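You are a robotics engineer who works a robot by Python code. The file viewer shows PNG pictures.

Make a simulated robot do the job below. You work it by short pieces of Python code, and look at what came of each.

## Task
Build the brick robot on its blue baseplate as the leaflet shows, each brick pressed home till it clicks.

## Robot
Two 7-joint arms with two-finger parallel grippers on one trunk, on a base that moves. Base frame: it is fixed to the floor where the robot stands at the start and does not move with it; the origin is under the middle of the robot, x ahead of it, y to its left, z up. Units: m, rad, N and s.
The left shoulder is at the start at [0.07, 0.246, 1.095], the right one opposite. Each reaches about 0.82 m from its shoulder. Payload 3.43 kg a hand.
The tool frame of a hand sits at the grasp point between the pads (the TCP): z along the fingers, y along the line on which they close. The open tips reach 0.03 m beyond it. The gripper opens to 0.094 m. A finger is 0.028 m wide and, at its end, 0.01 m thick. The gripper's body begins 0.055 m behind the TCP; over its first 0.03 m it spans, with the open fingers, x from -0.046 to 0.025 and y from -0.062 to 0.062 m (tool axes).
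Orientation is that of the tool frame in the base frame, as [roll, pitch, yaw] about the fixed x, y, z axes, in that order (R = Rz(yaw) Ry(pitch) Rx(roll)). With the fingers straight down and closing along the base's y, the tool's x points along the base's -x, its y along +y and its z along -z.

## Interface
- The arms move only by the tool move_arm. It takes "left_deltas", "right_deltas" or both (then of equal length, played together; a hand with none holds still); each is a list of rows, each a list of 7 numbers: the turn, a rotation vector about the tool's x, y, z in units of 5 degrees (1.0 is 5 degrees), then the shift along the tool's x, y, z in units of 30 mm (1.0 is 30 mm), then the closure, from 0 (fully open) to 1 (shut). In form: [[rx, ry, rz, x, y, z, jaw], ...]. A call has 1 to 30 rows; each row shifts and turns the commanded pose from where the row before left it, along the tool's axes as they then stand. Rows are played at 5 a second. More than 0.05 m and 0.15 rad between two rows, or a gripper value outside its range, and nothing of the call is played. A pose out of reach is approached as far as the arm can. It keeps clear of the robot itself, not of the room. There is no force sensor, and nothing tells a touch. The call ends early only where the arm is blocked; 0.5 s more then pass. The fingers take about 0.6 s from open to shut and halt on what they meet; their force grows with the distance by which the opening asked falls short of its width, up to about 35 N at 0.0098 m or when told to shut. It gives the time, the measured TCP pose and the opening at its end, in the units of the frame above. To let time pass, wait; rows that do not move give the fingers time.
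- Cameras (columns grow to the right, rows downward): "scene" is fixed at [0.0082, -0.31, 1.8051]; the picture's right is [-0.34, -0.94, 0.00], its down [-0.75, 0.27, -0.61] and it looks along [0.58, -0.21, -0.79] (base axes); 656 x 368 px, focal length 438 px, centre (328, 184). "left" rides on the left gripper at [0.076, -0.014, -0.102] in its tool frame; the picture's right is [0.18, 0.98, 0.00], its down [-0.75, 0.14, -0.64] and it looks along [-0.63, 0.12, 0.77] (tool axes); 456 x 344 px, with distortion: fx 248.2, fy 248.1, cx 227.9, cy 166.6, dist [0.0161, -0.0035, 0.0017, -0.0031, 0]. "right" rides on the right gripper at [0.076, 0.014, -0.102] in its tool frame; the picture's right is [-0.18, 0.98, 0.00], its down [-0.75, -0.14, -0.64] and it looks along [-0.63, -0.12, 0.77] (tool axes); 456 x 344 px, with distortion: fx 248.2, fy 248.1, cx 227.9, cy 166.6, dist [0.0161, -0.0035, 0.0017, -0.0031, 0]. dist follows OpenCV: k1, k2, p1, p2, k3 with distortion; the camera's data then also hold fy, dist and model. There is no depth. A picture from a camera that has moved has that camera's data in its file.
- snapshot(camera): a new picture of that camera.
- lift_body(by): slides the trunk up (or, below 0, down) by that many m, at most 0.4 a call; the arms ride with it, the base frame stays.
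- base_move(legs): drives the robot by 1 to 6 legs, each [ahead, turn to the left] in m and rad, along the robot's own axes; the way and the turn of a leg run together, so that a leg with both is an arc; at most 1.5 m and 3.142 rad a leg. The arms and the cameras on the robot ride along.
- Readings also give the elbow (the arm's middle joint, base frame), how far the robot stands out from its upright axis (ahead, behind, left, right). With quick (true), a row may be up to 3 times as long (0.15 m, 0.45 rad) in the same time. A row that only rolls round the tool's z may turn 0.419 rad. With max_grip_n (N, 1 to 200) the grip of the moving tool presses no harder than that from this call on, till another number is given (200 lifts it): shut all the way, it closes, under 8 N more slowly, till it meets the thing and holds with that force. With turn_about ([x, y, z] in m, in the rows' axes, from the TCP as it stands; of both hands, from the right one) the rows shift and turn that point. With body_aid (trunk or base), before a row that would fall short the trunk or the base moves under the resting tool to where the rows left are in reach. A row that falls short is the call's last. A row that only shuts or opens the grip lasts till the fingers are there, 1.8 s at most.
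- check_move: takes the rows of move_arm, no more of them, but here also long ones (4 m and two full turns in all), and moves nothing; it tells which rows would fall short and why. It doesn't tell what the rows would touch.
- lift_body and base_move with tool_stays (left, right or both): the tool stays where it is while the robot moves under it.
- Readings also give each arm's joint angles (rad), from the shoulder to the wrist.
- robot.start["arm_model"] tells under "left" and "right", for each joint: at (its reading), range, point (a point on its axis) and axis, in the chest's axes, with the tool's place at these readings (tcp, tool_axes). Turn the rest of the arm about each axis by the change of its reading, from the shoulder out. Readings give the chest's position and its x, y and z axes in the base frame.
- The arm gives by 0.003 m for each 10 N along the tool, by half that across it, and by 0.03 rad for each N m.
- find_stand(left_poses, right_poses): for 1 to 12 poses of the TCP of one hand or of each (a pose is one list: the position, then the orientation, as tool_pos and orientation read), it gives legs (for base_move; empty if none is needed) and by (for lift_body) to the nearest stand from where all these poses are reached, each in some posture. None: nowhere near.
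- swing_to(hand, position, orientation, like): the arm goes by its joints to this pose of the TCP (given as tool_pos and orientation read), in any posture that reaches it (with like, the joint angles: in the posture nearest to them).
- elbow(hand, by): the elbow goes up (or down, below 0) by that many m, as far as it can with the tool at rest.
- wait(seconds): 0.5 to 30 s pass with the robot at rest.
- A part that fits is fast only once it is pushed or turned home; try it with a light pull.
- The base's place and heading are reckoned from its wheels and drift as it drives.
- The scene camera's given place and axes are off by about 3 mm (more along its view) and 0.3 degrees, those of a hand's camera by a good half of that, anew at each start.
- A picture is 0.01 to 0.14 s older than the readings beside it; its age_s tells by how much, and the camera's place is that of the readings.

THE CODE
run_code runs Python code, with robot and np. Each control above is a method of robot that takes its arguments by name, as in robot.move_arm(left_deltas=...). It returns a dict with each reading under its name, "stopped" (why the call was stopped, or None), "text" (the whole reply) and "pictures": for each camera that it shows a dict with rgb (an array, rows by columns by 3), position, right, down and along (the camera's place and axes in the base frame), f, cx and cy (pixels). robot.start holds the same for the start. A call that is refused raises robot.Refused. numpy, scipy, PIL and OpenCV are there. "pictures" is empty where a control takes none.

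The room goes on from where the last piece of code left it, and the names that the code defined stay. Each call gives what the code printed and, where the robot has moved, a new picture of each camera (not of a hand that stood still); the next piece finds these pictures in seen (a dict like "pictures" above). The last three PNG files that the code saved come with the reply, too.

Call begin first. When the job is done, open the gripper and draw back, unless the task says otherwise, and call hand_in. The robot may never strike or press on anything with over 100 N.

Request:
begin()

```text
The code runs in /workdir/runs/start0.
t: 0.0
left_tool_pos: [0.4177, -0.0657, 0.9547]
left_orientation: [-3.14, -0.001, -3.138]
left_grip_width: 0.0941
left_joint angles: [2.136, 0.077, 1.164, 1.639, 1.723, 1.461, -2.218]
left_elbow: [0.3224, 0.2437, 1.239]
right_tool_pos: [0.1856, -0.594, 1.004]
right_orientation: [-3.141, -0.001, -3.141]
right_grip_width: 0.0941
right_joint angles: [1.745, 2.32, 1.799, 2.037, 0.618, 2.529, 1.848]
right_elbow: [-0.1046, -0.4747, 1.0694]
trunk travel left (down, up): [-0.675, 0.165]
robot x, y, heading: [-0.0023, 0.0001, 0.001]
stands out: [0.479, 0.272, 0.314, 0.657]
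chest position: [0.0009, -0.0006, 1.0941]
chest axes: [[1.0, 0.0, -0.0001], [0.0, 1.0, 0.0002], [0.0001, -0.0002, 1.0]]
at 0 s; pictures: scene, right, left
```

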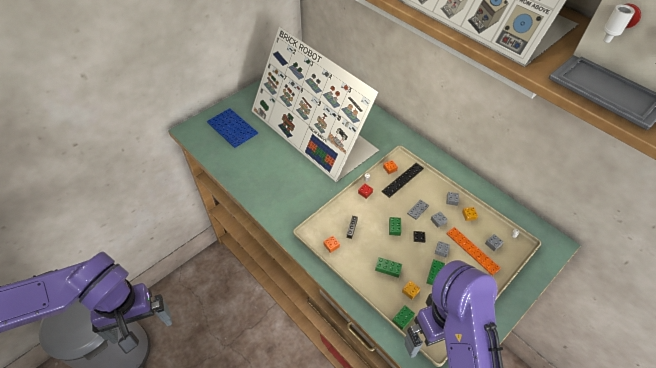

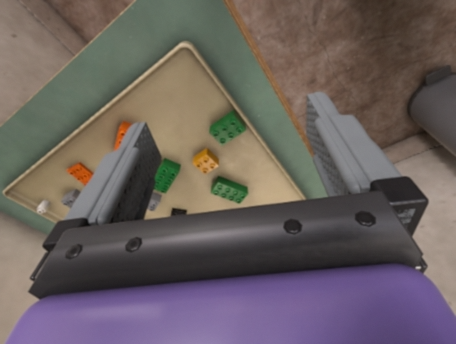

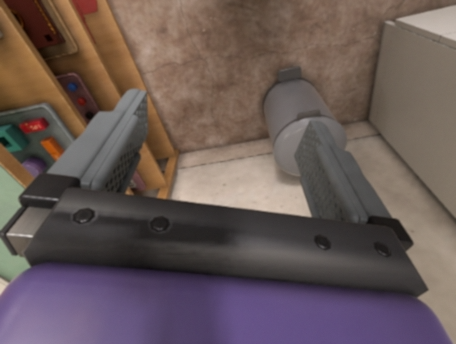

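```python
import time, json
from PIL import Image
s=robot.start
for k,v in s.items():
    if k not in ('pictures',): print(k, v)
for k,p in s['pictures'].items():
    print(k,{a:b for a,b in p.items() if a!='rgb'})
im=Image.fromarray(s['pictures']['scene']['rgb'])
im.crop((150,0,420,200)).resize((1350,1000),Image.BICUBIC).save('a.png')
im.crop((280,130,600,368)).resize((1280,952),Image.BICUBIC).save('b.png')
```

```text
stopped None
text t: 0.0
left_tool_pos: [0.4177, -0.0657, 0.9547]
left_orientation: [-3.14, -0.001, -3.138]
left_grip_width: 0.0941
left_joint angles: [2.136, 0.077, 1.164, 1.639, 1.723, 1.461, -2.218]
left_elbow: [0.3224, 0.2437, 1.239]
right_tool_pos: [0.1856, -0.594, 1.004]
right_orientation: [-3.141, -0.001, -3.141]
right_grip_width: 0.0941
right_joint angles: [1.745, 2.32, 1.799, 2.037, 0.618, 2.529, 1.848]
right_elbow: [-0.1046, -0.4747, 1.0694]
trunk travel left (down, up): [-0.675, 0.165]
robot x, y, heading: [-0.0023, 0.0001, 0.001]
stands out: [0.479, 0.272, 0.314, 0.657]
chest position: [0.0009, -0.0006, 1.0941]
chest axes: [[1.0, 0.0, -0.0001], [0.0, 1.0, 0.0002], [0.0001, -0.0002, 1.0]]
t 0.0
left_tool_pos [0.4177, -0.0657, 0.9547]
left_orientation [-3.14, -0.001, -3.138]
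left_grip_width 0.0941
left_joint angles [2.136, 0.077, 1.164, 1.639, 1.723, 1.461, -2.218]
left_elbow [0.3224, 0.2437, 1.239]
right_tool_pos [0.1856, -0.594, 1.004]
right_orientation [-3.141, -0.001, -3.141]
right_grip_width 0.0941
right_joint angles [1.745, 2.32, 1.799, 2.037, 0.618, 2.529, 1.848]
right_elbow [-0.1046, -0.4747, 1.0694]
trunk travel left (down, up) [-0.675, 0.165]
robot x, y, heading [-0.0023, 0.0001, 0.001]
stands out [0.479, 0.272, 0.314, 0.657]
chest position [0.0009, -0.0006, 1.0941]
chest axes [[1.0, 0.0, -0.0001], [0.0, 1.0, 0.0002], [0.0001, -0.0002, 1.0]]
arm_model {'left': {'at': [2.13558, 0.07697, 1.16361, 1.63886, 1.72334, 1.46049, -2.21884], 'range': [[-1.15192, 2.96706], [-0.40143, 2.56563], [-2.56563, 2.56563], [0.03491, 2.51327], [-2.86234, 2.86234], [-2.86234, 2.86234], [-3.00197, 3.00197]], 'point': [[0.0699, 0.1773, 0.0], [0.0699, 0.2466, 0.0], [0.1431, 0.2532, 0.0464], [0.3218, 0.2417, 0.1458], [0.3701, 0.1438, 0.1254], [0.4187, -0.0652, 0.0499], [0.4188, -0.0652, -0.0051]], 'axis': [[0.0, -1.0, 0.0002], [-0.5354, 0.0002, 0.8446], [-0.8421, -0.077, -0.5338], [0.4659, 0.3946, -0.792], [-0.2137, 0.9187, 0.3321], [0.6893, 0.5239, 0.5004], [-0.0008, 0.0005, 1.0]], 'slides': [False, False, False, False, False, False, False], 'tcp': [0.4189, -0.0653, -0.1401], 'tool_axes': [[-1.0, -0.0012, -0.0008], [-0.0012, 1.0, -0.0005], [0.0008, -0.0005, -1.0]]}, 'right': {'at': [1.7462, 2.31919, 1.79891, 2.0368, 0.6175, 2.52916, 1.84848], 'range': [[-1.15192, 2.96706], [-0.40143, 2.56563], [-2.56563, 2.56563], [0.03491, 2.51327], [-2.86234, 2.86234], [-2.86234, 2.86234], [-3.00197, 3.00197]], 'point': [[0.0699, -0.1768, 0.0001], [0.0699, -0.246, 0.0001], [0.0117, -0.3097, -0.0102], [-0.1044, -0.4778, -0.0239], [-0.0177, -0.5342, 0.0165], [0.1856, -0.594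, 0.0992], [0.1856, -0.594, 0.0442]], 'axis': [[0.0, -1.0, 0.0002], [0.1745, -0.0002, -0.9847], [-0.6701, -0.7328, -0.1186], [-0.3332, 0.1541, 0.9302], [0.8937, -0.2629, 0.3636], [0.8329, 0.2372, -0.5], [0.0003, -0.0001, -1.0]], 'slides': [False, False, False, False, False, False, False], 'tcp': [0.1856, -0.594, -0.0908], 'tool_axes': [[-1.0, 0.0002, -0.0002], [0.0002, 1.0, -0.0001], [0.0003, -0.0001, -1.0]]}}
scene {'position': array([ 0.0082, -0.31  ,  1.8051]), 'right': array([-0.3369, -0.9415,  0.    ]), 'down': array([-0.7451,  0.2666, -0.6113]), 'along': array([ 0.5756, -0.206 , -0.7914]), 'f': 437.7, 'cx': 328.0, 'cy': 184.0, 'age_s': 0.106}
right {'position': array([ 0.11  , -0.5796,  1.1069]), 'right': array([ 1.852e-01,  9.827e-01, -7.000e-04]), 'down': array([ 0.7537, -0.1417,  0.6417]), 'along': array([ 0.6306, -0.1193, -0.7669]), 'f': 248.2, 'cx': 227.9, 'cy': 166.6, 'fy': 248.1, 'dist': array([ 0.0161, -0.0035,  0.0017, -0.0031,  0.    ]), 'model': 'radial', 'age_s': 0.014}
left {'position': array([ 0.3436, -0.0792,  1.0566]), 'right': array([-1.843e-01,  9.829e-01, -3.000e-04]), 'down': array([0.7536, 0.1415, 0.642 ]), 'along': array([ 0.631 ,  0.1181, -0.7667]), 'f': 248.2, 'cx': 227.9, 'cy': 166.6, 'fy': 248.1, 'dist': array([ 0.0161, -0.0035,  0.0017, -0.0031,  0.    ]), 'model': 'radial', 'age_s': 0.029}
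at 0 s; pictures: a.png, b.png
```

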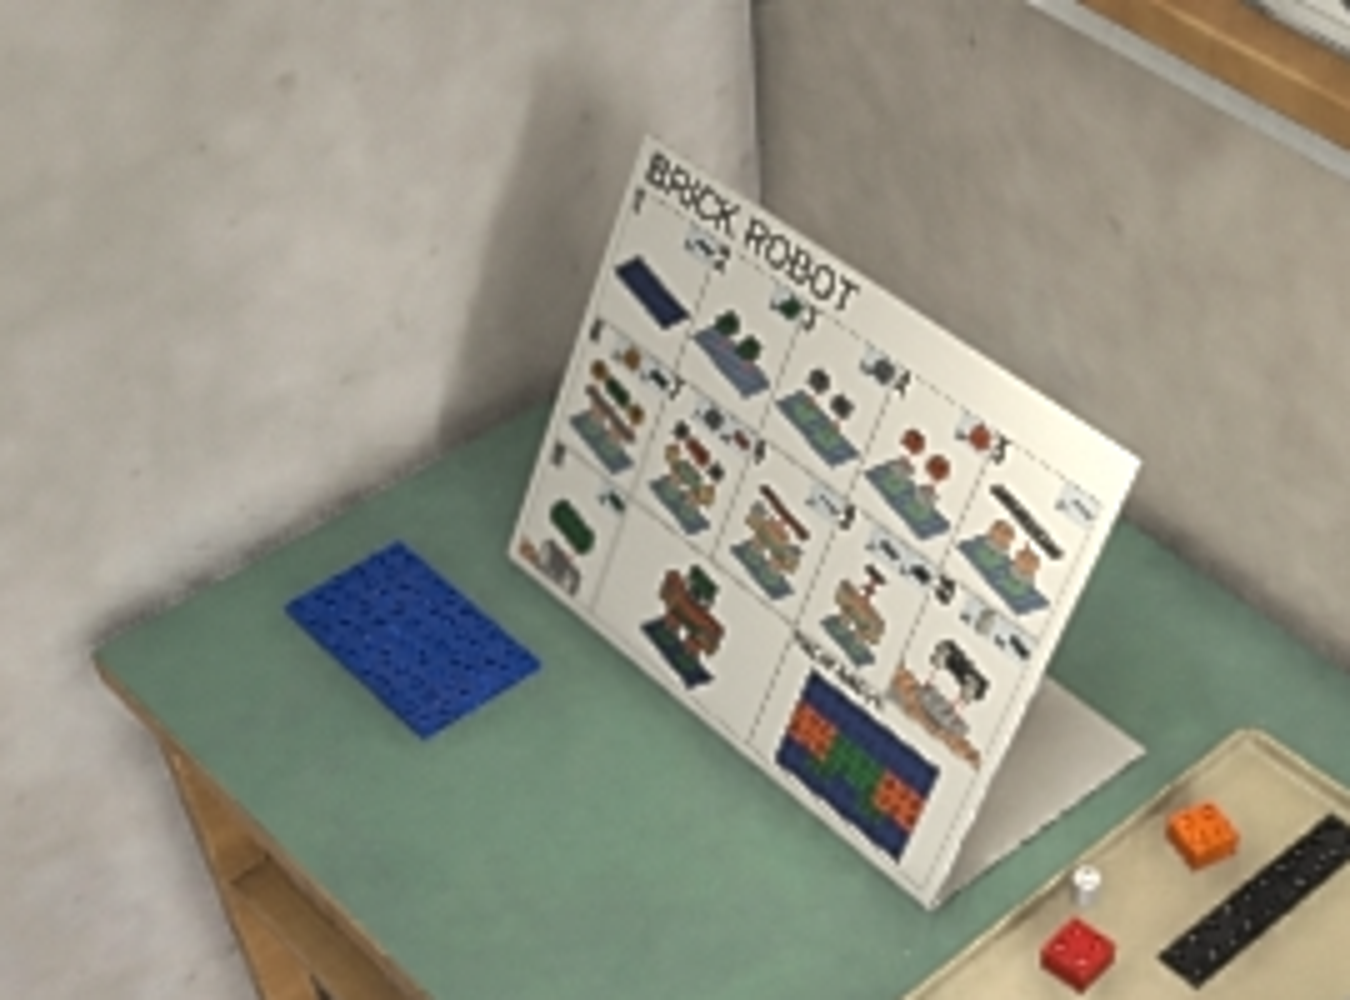

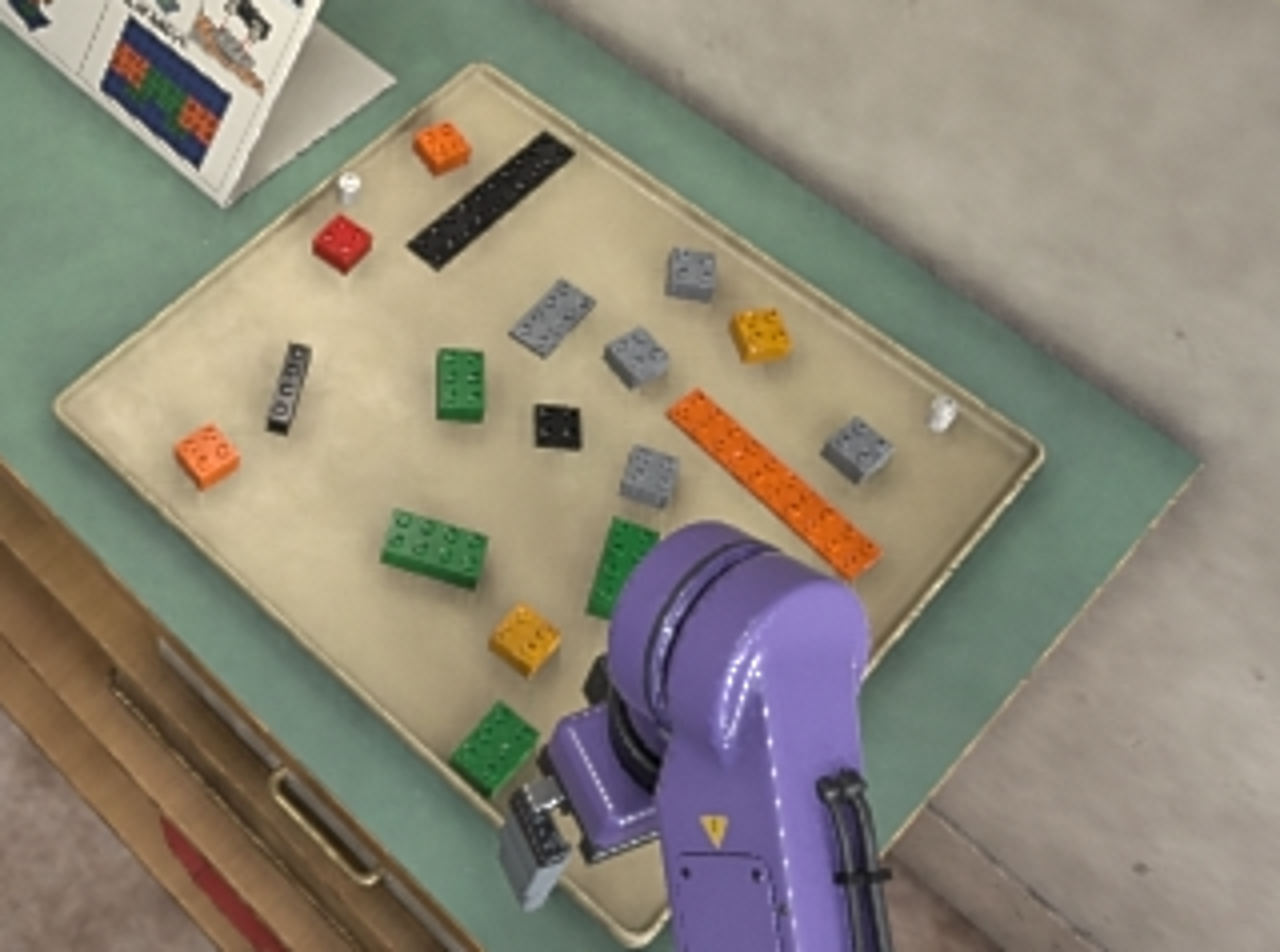

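```python
import cv2
from scipy.spatial.transform import Rotation as Rot
np.set_printoptions(precision=4,suppress=True,linewidth=160)
def camR(p): 
    R=np.array([p['right'],p['down'],p['along']],float).T
    u,_,vt=np.linalg.svd(R); return u@vt
def Kof(p): return np.array([[p['f'],0,p['cx']],[0,p.get('fy',p['f']),p['cy']],[0,0,1.]])
def ray(p,uv):
    uv=np.array(uv,float).reshape(-1,1,2)
    n=cv2.undistortPoints(uv,Kof(p),np.array(p.get('dist',np.zeros(5)),float)).reshape(-1,2)
    d=np.c_[n,np.ones(len(n))]@camR(p).T
    d/=np.linalg.norm(d,axis=1)[:,None]
    return d if len(d)>1 else d[0]
def onz(p,uv,z):
    d=np.atleast_2d(ray(p,uv)); o=np.array(p['position'])
    r=o+d*((z-o[2])/d[:,2])[:,None]
    return r if len(r)>1 else r[0]
def proj(p,X):
    X=np.atleast_2d(np.array(X,float))
    c=(X-np.array(p['position']))@camR(p)
    uv,_=cv2.projectPoints(c,np.zeros(3),np.zeros(3),Kof(p),np.array(p.get('dist',np.zeros(5)),float))
    uv=uv.reshape(-1,2)
    return uv if len(uv)>1 else uv[0]
def tri(obs):
    A=np.zeros((3,3));b=np.zeros(3)
    for p,uv in obs:
        d=ray(p,uv);M=np.eye(3)-np.outer(d,d);A+=M;b+=M@np.array(p['position'])
    X=np.linalg.solve(A,b)
    return X,[np.linalg.norm(proj(p,X)-uv) for p,uv in obs]
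P=s['pictures']
print(tri([(P['scene'],(411,289)),(P['right'],(206,160))]))
print(tri([(P['scene'],(389,266)),(P['right'],(230,188))]))
print(tri([(P['scene'],(404,316)),(P['right'],(228,126))]))
print(tri([(P['scene'],(515.5,233)),(P['right'],(43,207))]))
```

```text
(array([ 0.3849, -0.6729,  0.744 ]), [np.float64(0.11109206317035597), np.float64(0.1545181255472898)])
(array([ 0.4607, -0.643 ,  0.7499]), [np.float64(0.6032564527605934), np.float64(0.793755290041434)])
(array([ 0.3249, -0.6223,  0.7414]), [np.float64(1.2967636600717847), np.float64(1.8890761918207273)])
(array([ 0.4219, -1.0086,  0.7738]), [np.float64(1.987768924266731), np.float64(2.9776801752159945)])
at 0 s; pictures: none, as the robot has not moved
```

```python
sc=P['scene']
for n,uv in dict(tFL=(169,131),tBR=(580,246),tFr=(420,368),tR=(504,341),tB=(413,130),bp1=(207,121.5),bp2=(229.5,108),bp3=(258,132.5),bp4=(235,148),lfL=(252,111),lfR=(336.5,181.5),lfB=(379,150),tr1=(293.5,232),tr2=(400,146),tr3=(541,244),tr4=(438,367)).items():
    print(n,onz(sc,uv,0.73))
```

```text
tFL [ 1.1895 -0.1545  0.73  ]
tBR [ 0.3462 -1.1798  0.73  ]
tFr [ 0.2046 -0.6092  0.73  ]
tR [ 0.1921 -0.8301  0.73  ]
tB [ 0.9123 -0.9433  0.73  ]
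bp1 [ 1.1917 -0.2852  0.73  ]
bp2 [ 1.2332 -0.3734  0.73  ]
bp3 [ 1.0798 -0.4397  0.73  ]
bp4 [ 1.0359 -0.3504  0.73  ]
lfL [ 1.1908 -0.4456  0.73  ]
lfR [ 0.7905 -0.6181  0.73  ]
lfB [ 0.867  -0.7962  0.73  ]
tr1 [ 0.66   -0.4384  0.73  ]
tr2 [ 0.8598 -0.8692  0.73  ]
tr3 [ 0.3884 -1.081   0.73  ]
tr4 [ 0.1924 -0.65    0.73  ]
at 0 s; pictures: none, as the robot has not moved
```

```python
ang=np.arctan2(-0.1545+0.6092,1.1895-0.2046);print(np.degrees(ang))
Uax=np.array([np.cos(ang),np.sin(ang),0]);Vax=np.array([np.sin(ang),-np.cos(ang),0]);O=np.array([1.1895,-0.1545,0])
def toT(X): X=np.array(X)-O; return np.stack([X@Uax,X@Vax,X[...,2]],-1)
def frT(u,v,z): return O+u*Uax+v*Vax+np.array([0,0,z])
X,e=tri([(P['scene'],(88,330)),(P['left'],(310,146))]);print('bin',X,e,toT(X))
for uv in [(218,240),(135,290),(170,270)]: print('floor/wall',toT(onz(sc,uv,0)))
for uv in [(178,160),(280,150),(370,135),(385,22),(370,120),(456,220)]: print('left floor',uv,toT(onz(P['left'],uv,0)))
for uv in [(440,100),(456,145),(410,100)]: print('right floor',uv,toT(onz(P['right'],uv,0)))
print('robot',toT([0,0,0]))
Image.fromarray(P['left']['rgb']).resize((912,688),Image.BICUBIC).save('a.png')
Image.fromarray(P['right']['rgb']).resize((912,688),Image.BICUBIC).save('b.png')
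Image.fromarray(P['scene']['rgb']).resize((1312,736),Image.BICUBIC).save('c.png')
```

```text
24.78141171561907
bin [0.6657 0.1991 0.5315] [np.float64(1.2083026059588666), np.float64(1.2632397368526656)] [-0.3274 -0.5406  0.5315]
floor/wall [-0.0167  0.0155  0.    ]
floor/wall [ 0.0313 -0.3937  0.    ]
floor/wall [ 0.0073 -0.2317 -0.    ]
left floor (178, 160) [0.0098 0.0445 0.    ]
left floor (280, 150) [ 0.0777 -0.5001  0.    ]
left floor (370, 135) [ 0.0944 -0.9484  0.    ]
left floor (385, 22) [-0.4171 -0.9466  0.    ]
left floor (370, 120) [ 0.0047 -0.939   0.    ]
left floor (456, 220) [ 0.9461 -1.5804  0.    ]
right floor (440, 100) [-0.1577 -0.5868  0.    ]
right floor (456, 145) [ 0.1841 -0.6218  0.    ]
right floor (410, 100) [-0.2396 -0.4718  0.    ]
robot [-1.0152 -0.6389  0.    ]
at 0 s; pictures: a.png, b.png, c.png
```

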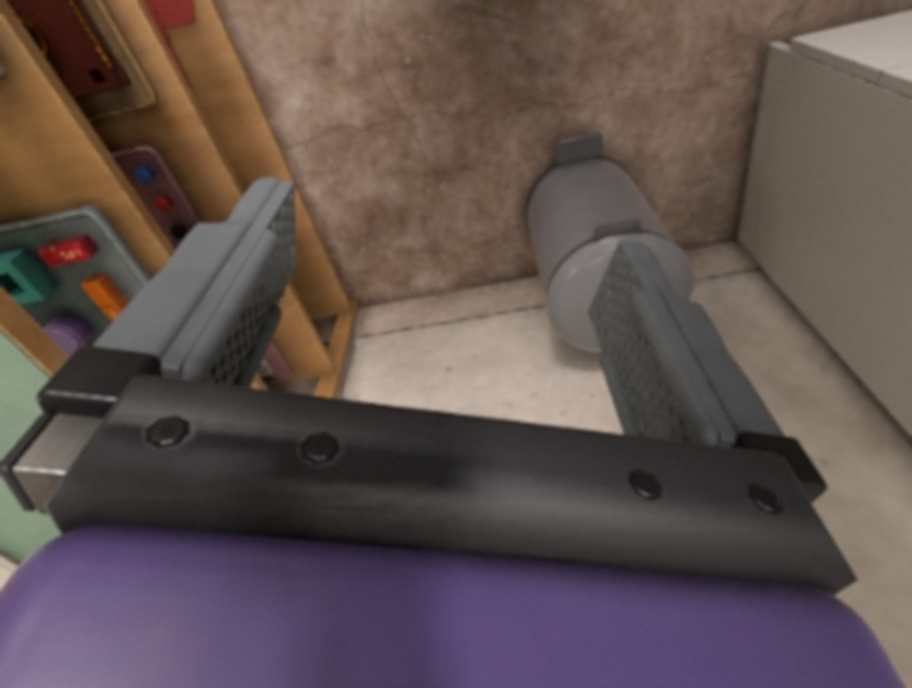

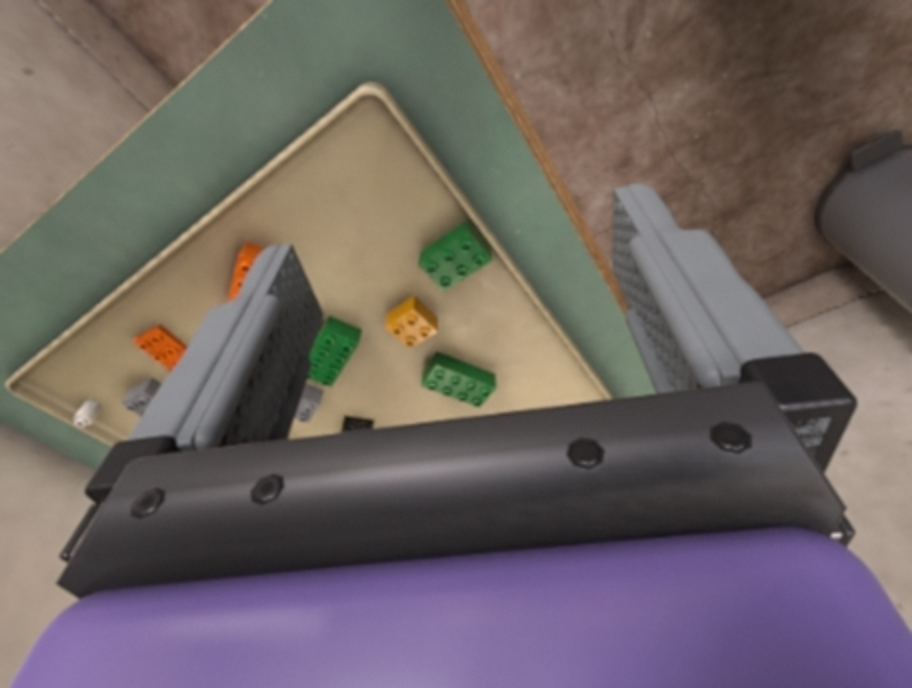

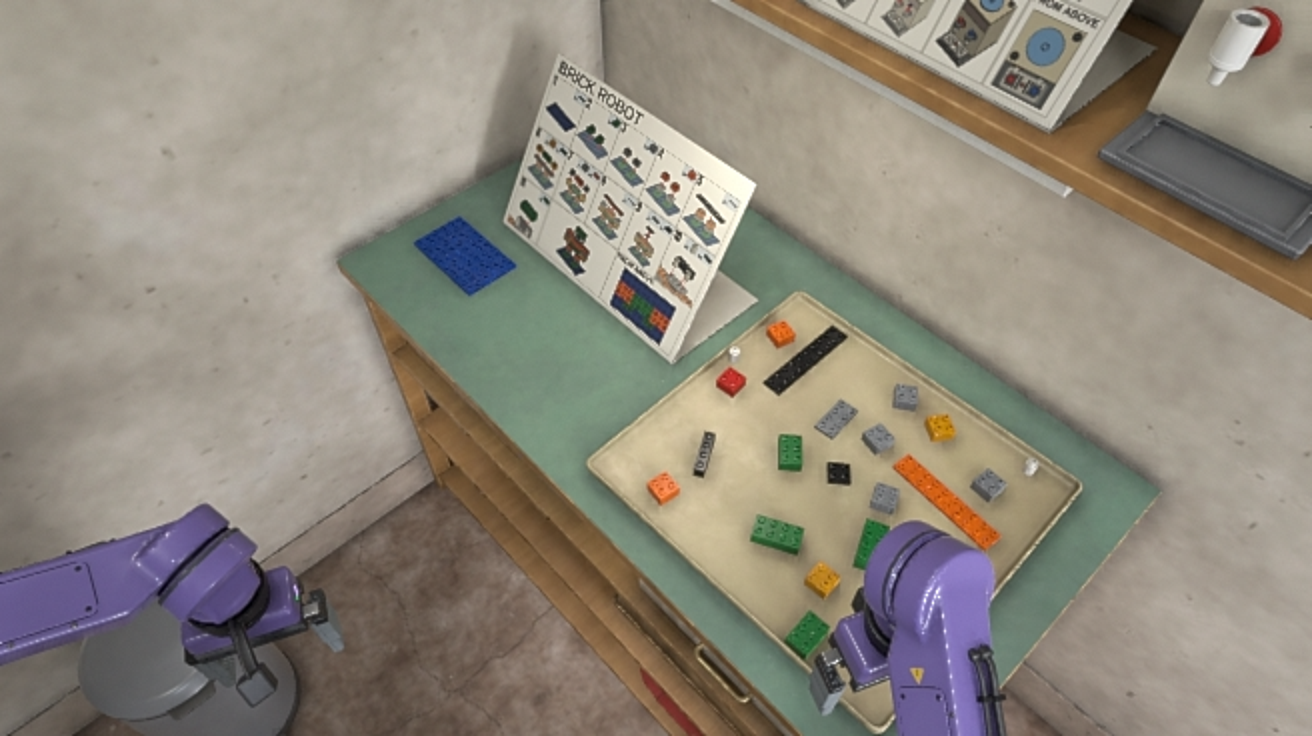

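```python
ST=dict(s); JAW={'left':0.,'right':0.}
def upd(r):
    global ST,LAST
    LAST=r
    for k,v in r.items():
        if k not in('pictures','text'): ST[k]=v
    if r.get('stopped'): print('STOPPED:',r['stopped'])
    return r
def pose(h,r=None):
    r=r or ST
    return np.array(r[h+'_tool_pos'],float),Rot.from_euler('xyz',r[h+'_orientation']).as_matrix()
def mkrows(p0,R0,p1,R1,jaw,step=0.03,rstep=0.12,nmin=1):
    rv=Rot.from_matrix(R0.T@R1).as_rotvec()
    n=int(max(nmin,np.ceil(np.linalg.norm(p1-p0)/step),np.ceil(np.linalg.norm(rv)/rstep)))
    rows=[];R=R0.copy();dR=Rot.from_rotvec(rv/n).as_matrix()
    for i in range(n):
        d=R.T@((p1-p0)/n)
        rows.append([float(x) for x in np.r_[rv/n/np.radians(5),d/0.03,jaw]])
        R=R@dR
    return rows
def play(h,rows,**kw):
    for i in range(0,len(rows),30):
        r=upd(robot.move_arm(**{h+'_deltas':rows[i:i+30]},**kw))
        if r.get('stopped'): break
    JAW[h]=rows[-1][6]
    return r
def err(h,p1,R1):
    p,R=pose(h); return (p-p1)*1000,np.degrees(Rot.from_matrix(R@R1.T).as_rotvec())
def go(h,p1,R1=None,jaw=None,step=0.03,rstep=0.12,v=True,**kw):
    p0,R0=pose(h); R1=R0 if R1 is None else R1; p1=np.array(p1,float)
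    r=play(h,mkrows(p0,R0,p1,R1,JAW[h] if jaw is None else jaw,step,rstep),**kw)
    if v: print(h,'err mm,deg',*err(h,p1,R1))
    return r
def Rz(a): return Rot.from_euler('z',a,degrees=True).as_matrix()
def Ry(a): return Rot.from_euler('y',a,degrees=True).as_matrix()
def Rx(a): return Rot.from_euler('x',a,degrees=True).as_matrix()
RD=np.diag([-1.,1,-1])
def Rdown(yaw,tilt=0): # camera looks toward azimuth yaw; tilt>0 swings fingers toward that azimuth
    return Rz(yaw)@Ry(-tilt)@RD
p,R=pose('left')
r=go('left',p+[0.0,0.03,0.03],Rdown(0,-40))
print(r['text'])
print(r['pictures'].keys())
```

```text
left err mm,deg [ 1.8 -1.9 -0.1] [ 0.1577 -0.0078 -0.3381]
t: 1.9
left_tool_pos: [0.4195, -0.0376, 0.9846]
left_orientation: [3.138, -0.698, 3.138]
left_grip_width: 0.0941
left_joint angles: [1.958, 0.023, 1.112, 1.185, 1.943, 2.152, -2.909]
left_elbow: [0.3454, 0.2251, 1.1908]
right_tool_pos: [0.1855, -0.5944, 1.0037]
right_orientation: [-3.141, -0.001, -3.141]
right_grip_width: 0.0941
right_joint angles: [1.747, 2.32, 1.798, 2.037, 0.618, 2.529, 1.848]
right_elbow: [-0.1046, -0.4747, 1.0694]
left joints allow a turn about the tool's z of: [0.0, -3.491]
trunk travel left (down, up): [-0.675, 0.165]
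robot x, y, heading: [-0.0023, 0.0001, 0.001]
stands out: [0.603, 0.272, 0.312, 0.657]
chest position: [0.0008, -0.0007, 1.0941]
chest axes: [[1.0, 0.0, 0.0], [0.0, 1.0, 0.0003], [0.0, -0.0003, 1.0]]
dict_keys([])
at 2 s; pictures: scene, left
```

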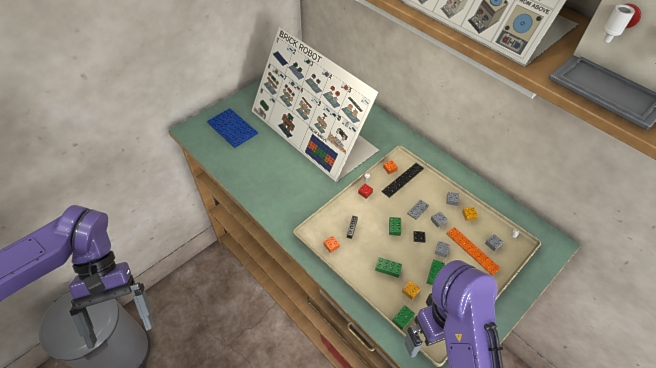

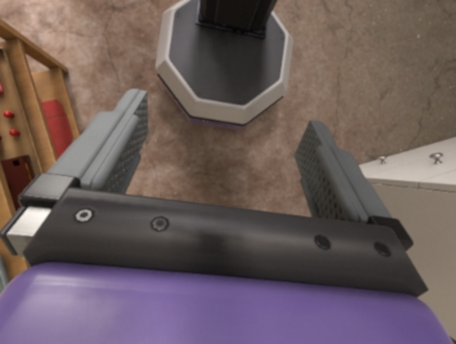

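```python
L=seen['left']
for uv in [(192,117),(243,124),(283,93),(293,38),(157,70),(165,13)]:
    print(uv,onz(L,uv,0.2),onz(L,uv,0.3))
for z in (1.1,1.2,1.3,1.4):
    print(z,toT(onz(sc,(365,0),z)),toT(onz(sc,(656,152),z)),toT(onz(sc,(656,60),z)), toT(onz(sc,(535,97),z)))
# leaflet top corners : assume same U as the bottom corners
for uv,U0 in [((279,27),-0.121),((377.5,92.5),-0.557)]:
    for z in (0.95,1.0,1.05): print(uv,toT(onz(sc,uv,z)))
AM=s['arm_model']
def fk(h,q):
    m=AM[h];R=np.eye(3);t=np.zeros(3);pts=[];axs=[]
    for i in range(7):
        a=np.array(m['axis'][i]);a=a/np.linalg.norm(a);c=np.array(m['point'][i])
        pts.append(R@c+t);axs.append(R@a)
        Ri=Rot.from_rotvec(a*(q[i]-m['at'][i])).as_matrix()
        t=R@(c-Ri@c)+t;R=R@Ri
    return R@np.array(m['tcp'])+t,R@np.array(m['tool_axes']).T,np.array(pts),np.array(axs)
p,R,pts,axs=fk('left',ST['left_joint angles']);print(p+ST['chest position'],pose('left')[0]);print(R,pose('left')[1])
print(np.linalg.norm(np.diff(pts,axis=0),axis=1))
```

```text
(192, 117) [ 0.2575 -0.0944  0.2   ] [ 0.2759 -0.0897  0.3   ]
(243, 124) [0.2531 0.0942 0.2   ] [0.272  0.0782 0.3   ]
(283, 93) [0.1127 0.2303 0.2   ] [0.147  0.1993 0.3   ]
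(293, 38) [-0.1     0.2403  0.2   ] [-0.0423  0.2083  0.3   ]
(157, 70) [ 0.1124 -0.2374  0.2   ] [ 0.1467 -0.217   0.3   ]
(165, 13) [-0.0921 -0.2362  0.2   ] [-0.0354 -0.2159  0.3   ]
1.1 [-0.327   0.5982  1.1   ] [-1.1825  0.5937  1.1   ] [-1.0564  0.9236  1.1   ] [-0.9091  0.5681  1.1   ]
1.2 [-0.442   0.4632  1.2   ] [-1.1761  0.4593  1.2   ] [-1.0679  0.7424  1.2   ] [-0.9415  0.4373  1.2   ]
1.3 [-0.5569  0.3281  1.3   ] [-1.1698  0.3249  1.3   ] [-1.0795  0.5612  1.3   ] [-0.9739  0.3065  1.3   ]
1.4 [-0.6719  0.1931  1.4   ] [-1.1634  0.1905  1.4   ] [-1.091  0.38   1.4  ] [-1.0064  0.1758  1.4   ]
(279, 27) [-0.0657  0.464   0.95  ]
(279, 27) [-0.1284  0.4161  1.    ]
(279, 27) [-0.191   0.3683  1.05  ]
(377.5, 92.5) [-0.5255  0.4512  0.95  ]
(377.5, 92.5) [-0.5613  0.4042  1.    ]
(377.5, 92.5) [-0.5971  0.3571  1.05  ]
[ 0.4199 -0.0375  0.9837] [ 0.4195 -0.0376  0.9846]
[[-0.7668  0.0052 -0.6419]
 [ 0.0029  1.      0.0046]
 [ 0.6419  0.0017 -0.7668]] [[-0.7661  0.0059 -0.6427]
 [ 0.0028  1.      0.0059]
 [ 0.6427  0.0028 -0.7661]]
[0.0693 0.0869 0.2048 0.1111 0.2275 0.055 ]
at 2 s; pictures: none, as the robot has not moved
```

```python
from scipy.optimize import least_squares
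def ik(h,p,R,q0,w=0.02):
    rng=np.array(AM[h]['range']);q0=np.clip(q0,rng[:,0]+0.06,rng[:,1]-0.06)
    def f(q):
        pp,RR,_,_=fk(h,q)
        return np.r_[(pp-p)*10,Rot.from_matrix(RR@R.T).as_rotvec()*2,w*(q-q0)]
    r=least_squares(f,q0,bounds=(rng[:,0]+0.05,rng[:,1]-0.05),max_nfev=60)
    pp,RR,pts,_=fk(h,r.x)
    return r.x,np.linalg.norm(pp-p),np.linalg.norm(Rot.from_matrix(RR@R.T).as_rotvec()),pts
A0=np.degrees(ang)
def test(bu,bv,hd,zc,targets,h='right'):
    B=frT(bu,bv,zc);RB=Rz(A0+hd)
    for (u,v,z,yaw,tilt) in targets:
        q,e1,e2,pts=ik(h,RB.T@(frT(u,v,z)-B),RB.T@Rdown(A0+yaw,tilt),np.array(ST[h+'_joint angles']))
        print((u,v,z,yaw,tilt),q.round(2),round(e1,3),round(e2,3),'elbow',toT(RB@pts[3]+B).round(2))
T=[(-0.07,0.165,0.77,0,0),(-0.2,0.165,0.77,0,0),(-0.07,0.165,0.95,0,0),(-0.35,0.12,0.77,0,0),(-0.7,0.1,0.77,0,0),(-0.65,0.45,0.77,0,0),(-1.0,0.42,0.77,0,0),(-1.0,0.1,0.77,0,0),(-0.35,0.25,0.95,-90,40)]
for st in [(-0.6,-0.32,0,1.095),(-0.6,-0.32,-15,1.095)]:
    print(st);test(*st,T)
```

```text
(-0.6, -0.32, 0, 1.095)
(-0.07, 0.165, 0.77, 0, 0) [1.07 1.14 1.87 1.28 0.93 1.63 2.78] 0.0 0.0 elbow [-0.4   0.18  1.03]
(-0.2, 0.165, 0.77, 0, 0) [2.56 1.66 0.25 1.83 0.97 1.5  2.95] 0.0 0.001 elbow [-0.52  0.22  1.06]
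(-0.07, 0.165, 0.95, 0, 0) [1.44 1.21 1.87 1.38 0.74 2.16 2.55] 0.0 0.0 elbow [-0.4   0.19  1.09]
(-0.35, 0.12, 0.77, 0, 0) [2.25 2.48 0.71 2.35 0.24 2.06 2.51] 0.0 0.0 elbow [-0.69  0.12  0.94]
(-0.7, 0.1, 0.77, 0, 0) [ 0.42  2.52  0.69  2.42  1.63 -0.18  2.49] 0.0 0.001 elbow [-0.64  0.11  1.29]
(-0.65, 0.45, 0.77, 0, 0) [2.07 2.5  1.38 1.17 0.57 1.85 1.27] 0.0 0.0 elbow [-0.72  0.12  0.99]
(-1.0, 0.42, 0.77, 0, 0) [1.91 2.45 1.83 0.19 0.62 1.47 0.47] 0.038 0.167 elbow [-0.73  0.13  1.03]
(-1.0, 0.1, 0.77, 0, 0) [ 1.13  2.25 -0.5   1.51  1.56 -1.01  2.95] 0.01 0.113 elbow [-0.72  0.14  1.15]
(-0.35, 0.25, 0.95, -90, 40) [ 2.62  2.52  0.96  2.44 -0.97  2.81  2.95] 0.009 0.063 elbow [-0.62  0.12  0.9 ]
(-0.6, -0.32, -15, 1.095)
(-0.07, 0.165, 0.77, 0, 0) [1.17 0.6  1.93 0.89 0.69 1.76 2.58] 0.0 0.0 elbow [-0.4   0.13  1.01]
(-0.2, 0.165, 0.77, 0, 0) [1.06 1.11 1.85 1.61 0.84 1.67 2.86] 0.0 0.0 elbow [-0.53  0.21  1.03]
(-0.07, 0.165, 0.95, 0, 0) [1.49 0.67 1.88 1.01 0.61 2.19 2.42] 0.0 0.0 elbow [-0.4   0.15  1.08]
(-0.35, 0.12, 0.77, 0, 0) [ 2.85  2.37  0.15  2.21 -0.04  2.33  2.36] 0.0 0.0 elbow [-0.68  0.13  0.89]
(-0.7, 0.1, 0.77, 0, 0) [0.5  2.52 1.06 2.46 1.45 0.21 2.5 ] 0.018 0.075 elbow [-0.76  0.09  1.28]
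(-0.65, 0.45, 0.77, 0, 0) [2.18 2.23 1.09 1.29 0.65 1.81 1.47] 0.0 0.0 elbow [-0.78  0.14  0.99]
(-1.0, 0.42, 0.77, 0, 0) [2.05 2.16 1.59 0.2  0.62 1.62 0.48] 0.01 0.045 elbow [-0.78  0.15  1.03]
(-1.0, 0.1, 0.77, 0, 0) [0.82 2.52 0.44 1.67 2.81 0.61 0.48] 0.012 0.141 elbow [-0.82  0.06  1.23]
(-0.35, 0.25, 0.95, -90, 40) [ 2.92  2.41  0.48  2.43 -1.07  2.81  2.95] 0.034 0.124 elbow [-0.67  0.13  0.89]
at 2 s; pictures: none, as the robot has not moved
```

```python
def info():
    for k in ['t','right_tool_pos','right_orientation','right_grip_width','right_joint angles','robot x, y, heading','stands out','chest position']: print(k,ST[k])
    print('T: tcp',toT(ST['right_tool_pos']),'elbow',toT(ST['right_elbow']),'base',toT(np.r_[ST['robot x, y, heading'][:2],0]),'hd',np.degrees(ST['robot x, y, heading'][2])-A0)
go('left',[0.42,0.0,0.97],Rdown(0,0))
go('left',[0.33,0.26,0.93],Rdown(0,0))
print(LAST['text'])
go('right',[0.25,-0.55,0.93],Rdown(0,0))
info()
```

```text
left err mm,deg [-0.7  3.5  0. ] [-0.4923 -0.0004  0.0913]
left err mm,deg [ 0.3 -3.8  1.1] [ 0.2057 -0.0577 -0.2057]
t: 6.1
left_tool_pos: [0.3303, 0.2562, 0.9311]
left_orientation: [3.138, 0.001, 3.138]
left_grip_width: 0.0941
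left_joint angles: [2.693, 1.316, 0.522, 2.484, 1.232, 1.716, -2.648]
left_elbow: [0.1332, 0.5238, 1.1636]
right_tool_pos: [0.1858, -0.5942, 1.0037]
right_orientation: [3.14, -0.001, -3.141]
right_grip_width: 0.0941
right_joint angles: [1.749, 2.32, 1.794, 2.037, 0.618, 2.527, 1.85]
right_elbow: [-0.1046, -0.4747, 1.0694]
left joints allow a turn about the tool's z of: [0.349, -5.585]
trunk travel left (down, up): [-0.675, 0.165]
robot x, y, heading: [-0.0023, 0.0001, 0.001]
stands out: [0.387, 0.272, 0.596, 0.657]
chest position: [-0.0001, -0.0004, 1.0964]
chest axes: [[1.0, 0.0, -0.0003], [0.0, 1.0, 0.0002], [0.0003, -0.0002, 1.0]]
right err mm,deg [ 2.8 -1.3 -1.3] [-0.034   0.1719  0.034 ]
t 7.6
right_tool_pos [0.2528, -0.5513, 0.9287]
right_orientation [-3.141, -0.003, -3.141]
right_grip_width 0.0941
right_joint angles [2.002, 2.218, 1.4, 2.129, 0.562, 2.36, 2.176]
robot x, y, heading [-0.0023, 0.0001, 0.001]
stands out [0.386, 0.272, 0.596, 0.613]
chest position [-0.0005, -0.0002, 1.0964]
T: tcp [-1.0168 -0.0324  0.9287] elbow [-1.2778 -0.215   1.0253] base [-1.0172 -0.6399  0.    ] hd -24.724115936105985
at 8 s; pictures: scene, right, left
```

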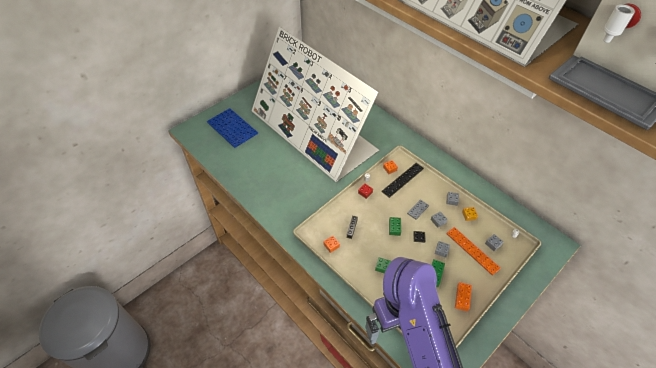

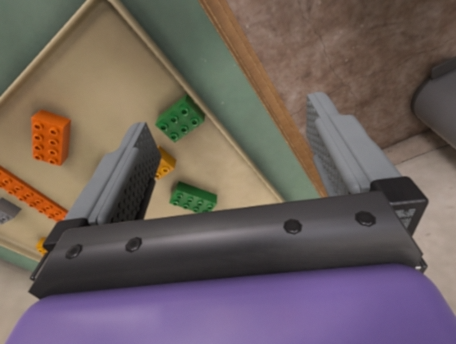

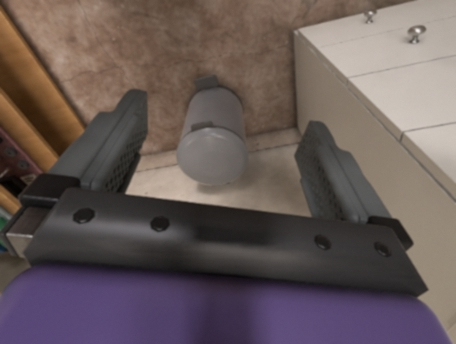

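```python
rng_=np.random.default_rng(0)
def iks(h,p,R,n=25):
    rg=np.array(AM[h]['range']);out=[]
    for i in range(n):
        q0=np.array(ST[h+'_joint angles']) if i==0 else rng_.uniform(rg[:,0],rg[:,1])
        q,e1,e2,pts=ik(h,np.array(p),R,q0,0.005)
        if e1<0.002 and e2<0.01: out.append((q,pts))
    return out
for p,R in [([0.40,0.2,-0.13],Rdown(0,70)),([0.36,0.16,-0.15],Rdown(0,40))]:
    print(p)
    for q,pts in sorted(iks('left',p,R),key=lambda a:a[1][3][1])[:5]: print(q.round(2),pts[3].round(2),pts[5].round(2))
print(robot.elbow(hand='left',by=-0.2)['text'])
```

```text
[0.4, 0.2, -0.13]
[0.36, 0.16, -0.15]
t: 10.5
left_tool_pos: [0.3303, 0.2564, 0.931]
left_orientation: [3.138, -0.002, 3.142]
left_grip_width: 0.0941
left_joint angles: [0.723, 1.34, 2.536, 2.482, 0.759, 2.244, -2.894]
left_elbow: [0.1438, 0.5232, 1.0482]
left hand out of reach, approached as far as the arm can: row 1
right_tool_pos: [0.2528, -0.5515, 0.9286]
right_orientation: [-3.141, -0.001, -3.141]
right_grip_width: 0.0941
right_joint angles: [1.993, 2.22, 1.407, 2.129, 0.571, 2.353, 2.18]
right_elbow: [-0.0635, -0.4973, 1.0314]
trunk travel left (down, up): [-0.675, 0.165]
robot x, y, heading: [-0.0023, 0.0001, 0.001]
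stands out: [0.386, 0.272, 0.596, 0.614]
chest position: [-0.0003, -0.0002, 1.0959]
chest axes: [[1.0, 0.0, -0.0001], [0.0, 1.0, 0.0], [0.0001, 0.0, 1.0]]
at 10 s; pictures: scene
```

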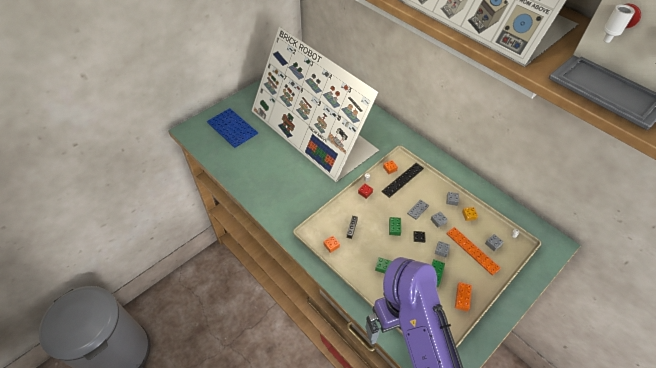

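```python
for q in [(0.3,0.12,0,2.35,0,0,0),(0.2,0.12,0,2.35,0,0.5,-1.5),(0.2,0.12,0,2.35,0,-0.5,-1.5),(0.2,0.12,0,2.35,0.8,1.0,-1.5),(0.2,0.12,0,2.35,0,0,-1.5)]:
    p,R,pts,_=fk('left',q);print(q,p.round(2),R[:,2].round(2),R[:,0].round(2),pts[3].round(2),pts[5].round(2))
def swing(h,p,R,like=None):
    kw={} if like is None else dict(like=[float(x) for x in like])
    return upd(robot.swing_to(hand=h,position=[float(x) for x in p],orientation=[float(x) for x in Rot.from_matrix(R).as_euler('xyz')],**kw))
```

```text
(0.3, 0.12, 0, 2.35, 0, 0, 0) [-0.35  0.24 -0.07] [-0.89 -0.08  0.46] [ 0.46 -0.08  0.88] [ 0.13  0.28 -0.28] [-0.18  0.26 -0.16]
(0.2, 0.12, 0, 2.35, 0, 0.5, -1.5) [-0.39  0.26 -0.1 ] [-0.99  0.01  0.15] [0.07 0.91 0.41] [ 0.1   0.28 -0.29] [-0.2   0.26 -0.13]
(0.2, 0.12, 0, 2.35, 0, -0.5, -1.5) [-0.3   0.24  0.03] [-0.53 -0.06  0.84] [-0.14  0.99 -0.02] [ 0.1   0.28 -0.29] [-0.2   0.26 -0.13]
(0.2, 0.12, 0, 2.35, 0.8, 1.0, -1.5) [-0.34  0.38 -0.11] [-0.76  0.63  0.13] [0.3  0.16 0.94] [ 0.1   0.28 -0.29] [-0.2   0.26 -0.13]
(0.2, 0.12, 0, 2.35, 0, 0, -1.5) [-0.36  0.24 -0.03] [-0.84 -0.08  0.54] [0.01 0.98 0.18] [ 0.1   0.28 -0.29] [-0.2   0.26 -0.13]
at 10 s; pictures: none, as the robot has not moved
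```

```python
for q in [(0.4,0.2,2.45,2.3,0,0,-1.5),(0.5,0.25,2.45,2.3,0,0,0),(0.5,0.25,2.45,2.3,0.7,2.0,-2.0),(0.5,0.25,2.45,2.3,0.7,2.5,-2.0),(0.6,0.3,2.45,2.2,0.7,2.4,-2.5),(0.6,0.3,2.45,2.2,1.2,2.0,-2.5),(0.6,0.3,2.45,2.2,0,0.6,-2.5),(0.6,0.3,2.45,2.2,0,-0.6,-2.5)]:
    p,R,pts,_=fk('left',q);print(q,p.round(2),R[:,2].round(2),R[:,0].round(2),pts[3].round(2),pts[5].round(2))
```

```text
(0.4, 0.2, 2.45, 2.3, 0, 0, -1.5) [ 0.39 -0.04  0.12] [ 0.31 -0.6   0.74] [-0.58 -0.73 -0.35] [ 0.2   0.29 -0.26] [ 0.33  0.08 -0.03]
(0.5, 0.25, 2.45, 2.3, 0, 0, 0) [ 0.38 -0.03  0.13] [ 0.25 -0.63  0.74] [-0.85  0.23  0.48] [ 0.23  0.3  -0.24] [ 0.34  0.08 -0.01]
(0.5, 0.25, 2.45, 2.3, 0.7, 2.0, -2.0) [ 0.28 -0.06 -0.12] [-0.3  -0.74 -0.61] [-0.85 -0.09  0.52] [ 0.23  0.3  -0.24] [ 0.34  0.08 -0.01]
(0.5, 0.25, 2.45, 2.3, 0.7, 2.5, -2.0) [ 0.22 -0.   -0.13] [-0.61 -0.45 -0.65] [-0.65 -0.18  0.74] [ 0.23  0.3  -0.24] [ 0.34  0.08 -0.01]
(0.6, 0.3, 2.45, 2.2, 0.7, 2.4, -2.5) [ 0.27 -0.01 -0.14] [-0.5  -0.49 -0.71] [-0.86  0.17  0.48] [ 0.25  0.31 -0.22] [ 0.37  0.09 -0.  ]
(0.6, 0.3, 2.45, 2.2, 1.2, 2.0, -2.5) [ 0.25 -0.03 -0.09] [-0.65 -0.63 -0.43] [-0.76  0.5   0.41] [ 0.25  0.31 -0.22] [ 0.37  0.09 -0.  ]
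(0.6, 0.3, 2.45, 2.2, 0, 0.6, -2.5) [ 0.49 -0.04  0.06] [ 0.64 -0.69  0.33] [ 0.01 -0.42 -0.91] [ 0.25  0.31 -0.22] [ 0.37  0.09 -0.  ]
(0.6, 0.3, 2.45, 2.2, 0, -0.6, -2.5) [ 0.33 -0.02  0.15] [-0.21 -0.58  0.79] [ 0.71 -0.65 -0.28] [ 0.25  0.31 -0.22] [ 0.37  0.09 -0.  ]
at 10 s; pictures: none, as the robot has not moved
```

```python
q=(0.4,0.55,2.45,2.3,0.3,0.3,-1.5)
p,R,pts,_=fk('left',q);print(p.round(2),R[:,2].round(2),pts[3].round(2),pts[5].round(2))
try:
    r=swing('left',p+np.array(ST['chest position']),R,q);print(r['text'])
except robot.Refused as e: print('refused',e)
```

```text
[ 0.45 -0.02 -0.01] [ 0.54 -0.78  0.3 ] [ 0.19  0.38 -0.23] [ 0.35  0.13 -0.07]
refused it found no way there; nothing moved
at 10 s; pictures: scene
```

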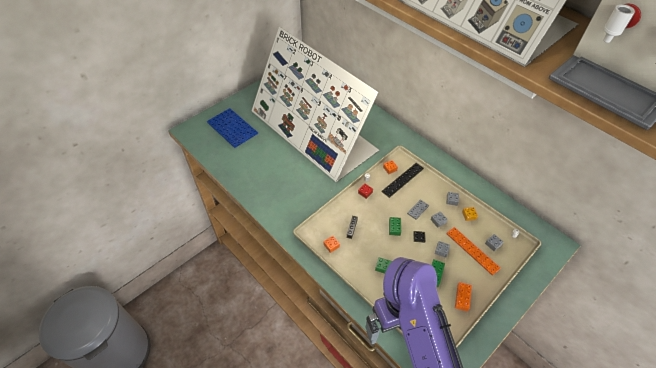

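```python
print(upd(robot.elbow(hand='left',by=0.12))['left_elbow'])
go('left',[0.38,0.02,1.0],Rdown(0,0))
print(LAST['text'])
```

```text
[0.1329, 0.5213, 1.1644]
left err mm,deg [-3.2  5.   1. ] [ 0.1486 -0.1145  0.0914]
t: 15.8
left_tool_pos: [0.3768, 0.025, 1.001]
left_orientation: [3.139, 0.002, -3.14]
left_grip_width: 0.0941
left_joint angles: [2.302, 0.407, 1.171, 1.991, 1.726, 1.518, -2.227]
left_elbow: [0.2841, 0.3365, 1.274]
right_tool_pos: [0.2526, -0.5514, 0.9287]
right_orientation: [-3.141, -0.001, -3.141]
right_grip_width: 0.0941
right_joint angles: [1.998, 2.222, 1.398, 2.131, 0.567, 2.351, 2.18]
right_elbow: [-0.0653, -0.4913, 1.0298]
left joints allow a turn about the tool's z of: [0.698, -5.76]
trunk travel left (down, up): [-0.675, 0.165]
robot x, y, heading: [-0.0023, 0.0001, 0.001]
stands out: [0.437, 0.272, 0.403, 0.613]
chest position: [0.001, 0.0009, 1.0977]
chest axes: [[1.0, 0.0, 0.0001], [0.0, 1.0, -0.0001], [-0.0001, 0.0001, 1.0]]
at 16 s; pictures: scene, left
```

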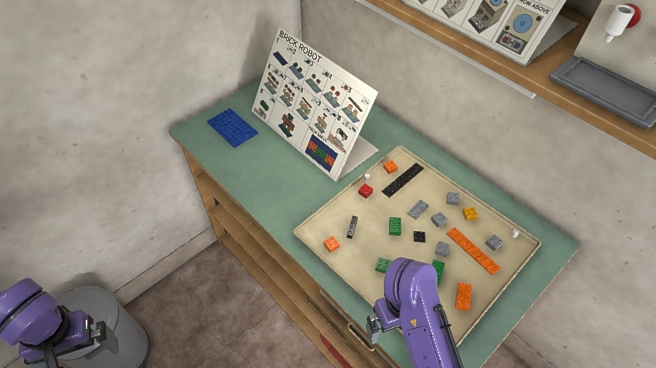

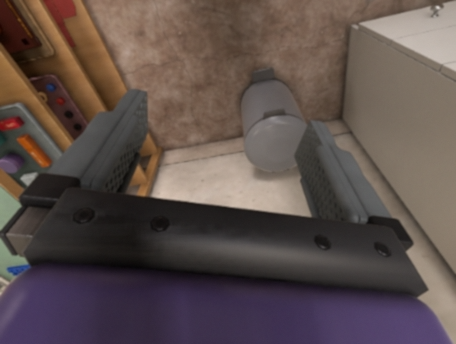

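```python
SC1=seen['scene']
r=upd(robot.base_move(legs=[[0,float(np.radians(-13.5))],[0.47,0]]))
info()
```

```text
t 19.8
right_tool_pos [0.5667, -0.7083, 0.9277]
right_orientation [3.141, -0.001, 2.899]
right_grip_width 0.0941
right_joint angles [2.0, 2.222, 1.396, 2.129, 0.567, 2.349, 2.178]
robot x, y, heading [0.4519, -0.1121, -0.25]
stands out [0.439, 0.272, 0.403, 0.614]
chest position [0.4555, -0.1116, 1.097]
T: tcp [-0.7976  0.2418  0.9277] elbow [-1.0092 -0.0031  1.0303] base [-0.6519 -0.3477  0.    ] hd -39.10535659388965
at 20 s; pictures: scene, right, left
```

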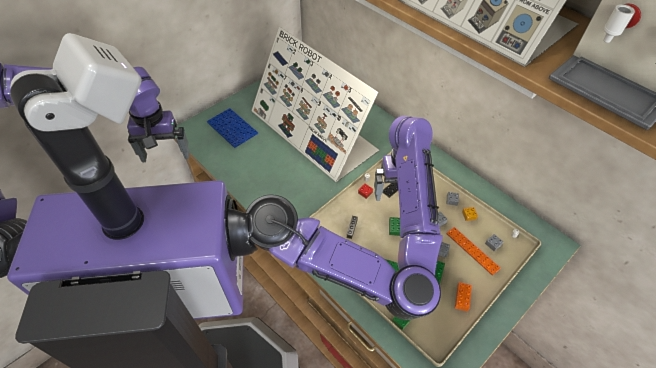

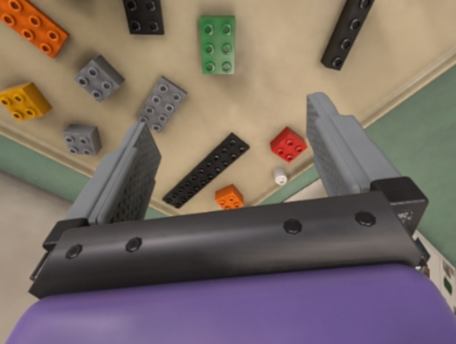

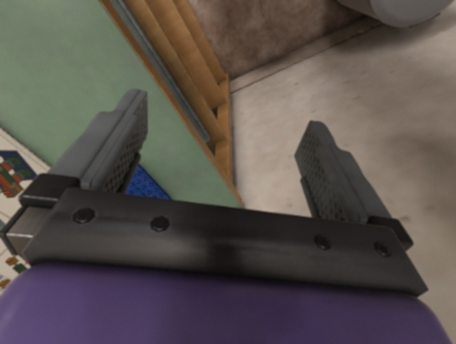

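```python
p0,R0=pose('right')
def rel(): 
    p,R=pose('right'); return (R0.T@(p-p0)*1000).round(1),np.degrees(Rot.from_matrix(R0.T@R).as_rotvec()).round(2),ST['t']
def row(r=(0,0,0),d=(0,0,0),jaw=0): return [x/5 for x in r]+[x/30 for x in d]+[jaw]
for d in [(0,0,0),(0,0,0),(1,0,0),(1,0,0),(1,0,0),(-1,0,0),(-1,0,0),(-1,0,0),(0,30,0),(0,0,0),(0,-30,0),(0,0,0),(30,0,0),(-30,0,0),(0,0,-30),(0,0,30)]:
    play('right',[row(d=d)]);print(d,*rel())
play('right',[row(r=(0,0,20),d=(0,0,0))]);print(*rel())
play('right',[row(r=(0,0,-20),d=(0,0,0))]);print(*rel())
play('right',[row(r=(0,0,8),d=(45,0,0))]);print(*rel())
upd(robot.wait(seconds=1));print(*rel())
```

```text
(0, 0, 0) [ 1.5  0.5 -0.4] [0. 0. 0.] 20.0
(0, 0, 0) [ 1.   0.4 -0.2] [0. 0. 0.] 20.3
(1, 0, 0) [ 1.6  0.4 -1.2] [0. 0. 0.] 20.9
(1, 0, 0) [ 3.6  0.5 -0.4] [0. 0. 0.] 21.6
(1, 0, 0) [ 5.9 -0.8  0.3] [0. 0. 0.] 22.1
(-1, 0, 0) [ 5.3 -1.2  0.7] [0. 0. 0.] 22.6
(-1, 0, 0) [ 3.4  0.3 -1.5] [0. 0. 0.] 23.3
(-1, 0, 0) [ 1.9  0.2 -0.3] [0. 0. 0.] 23.8
(0, 30, 0) [ 1.2 31.6 -0.4] [ 0.07 -0.   -0.  ] 24.5
(0, 0, 0) [ 1.4 31.9 -0.4] [0. 0. 0.] 24.8
(0, -30, 0) [ 0.2  0.3 -0.9] [-0.11 -0.   -0.  ] 25.7
(0, 0, 0) [-0.6  0.8 -0.5] [0. 0. 0.] 26.0
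(30, 0, 0) [30.3  0.5 -1.1] [ 0.   -0.11 -0.  ] 26.8
(-30, 0, 0) [ 0.1  1.4 -3.5] [-0.11  0.06  0.  ] 27.6
(0, 0, -30) [  0.1  -0.7 -34.3] [-0.11 -0.   -0.  ] 28.4
(0, 0, 30) [ 1.2  0.6 -3.9] [0. 0. 0.] 29.2
[ 0.9  0.8 -2.5] [-0.02 -0.01 20.23] 30.1
[ 0.6  0.6 -2.2] [-0.11 -0.   -0.  ] 30.9
[45.   0.4 -1.7] [-0.   -0.06  7.91] 31.7
[45.2  0.4 -1.7] [-0.07  0.05  7.91] 32.7
at 33 s; pictures: scene, right
```

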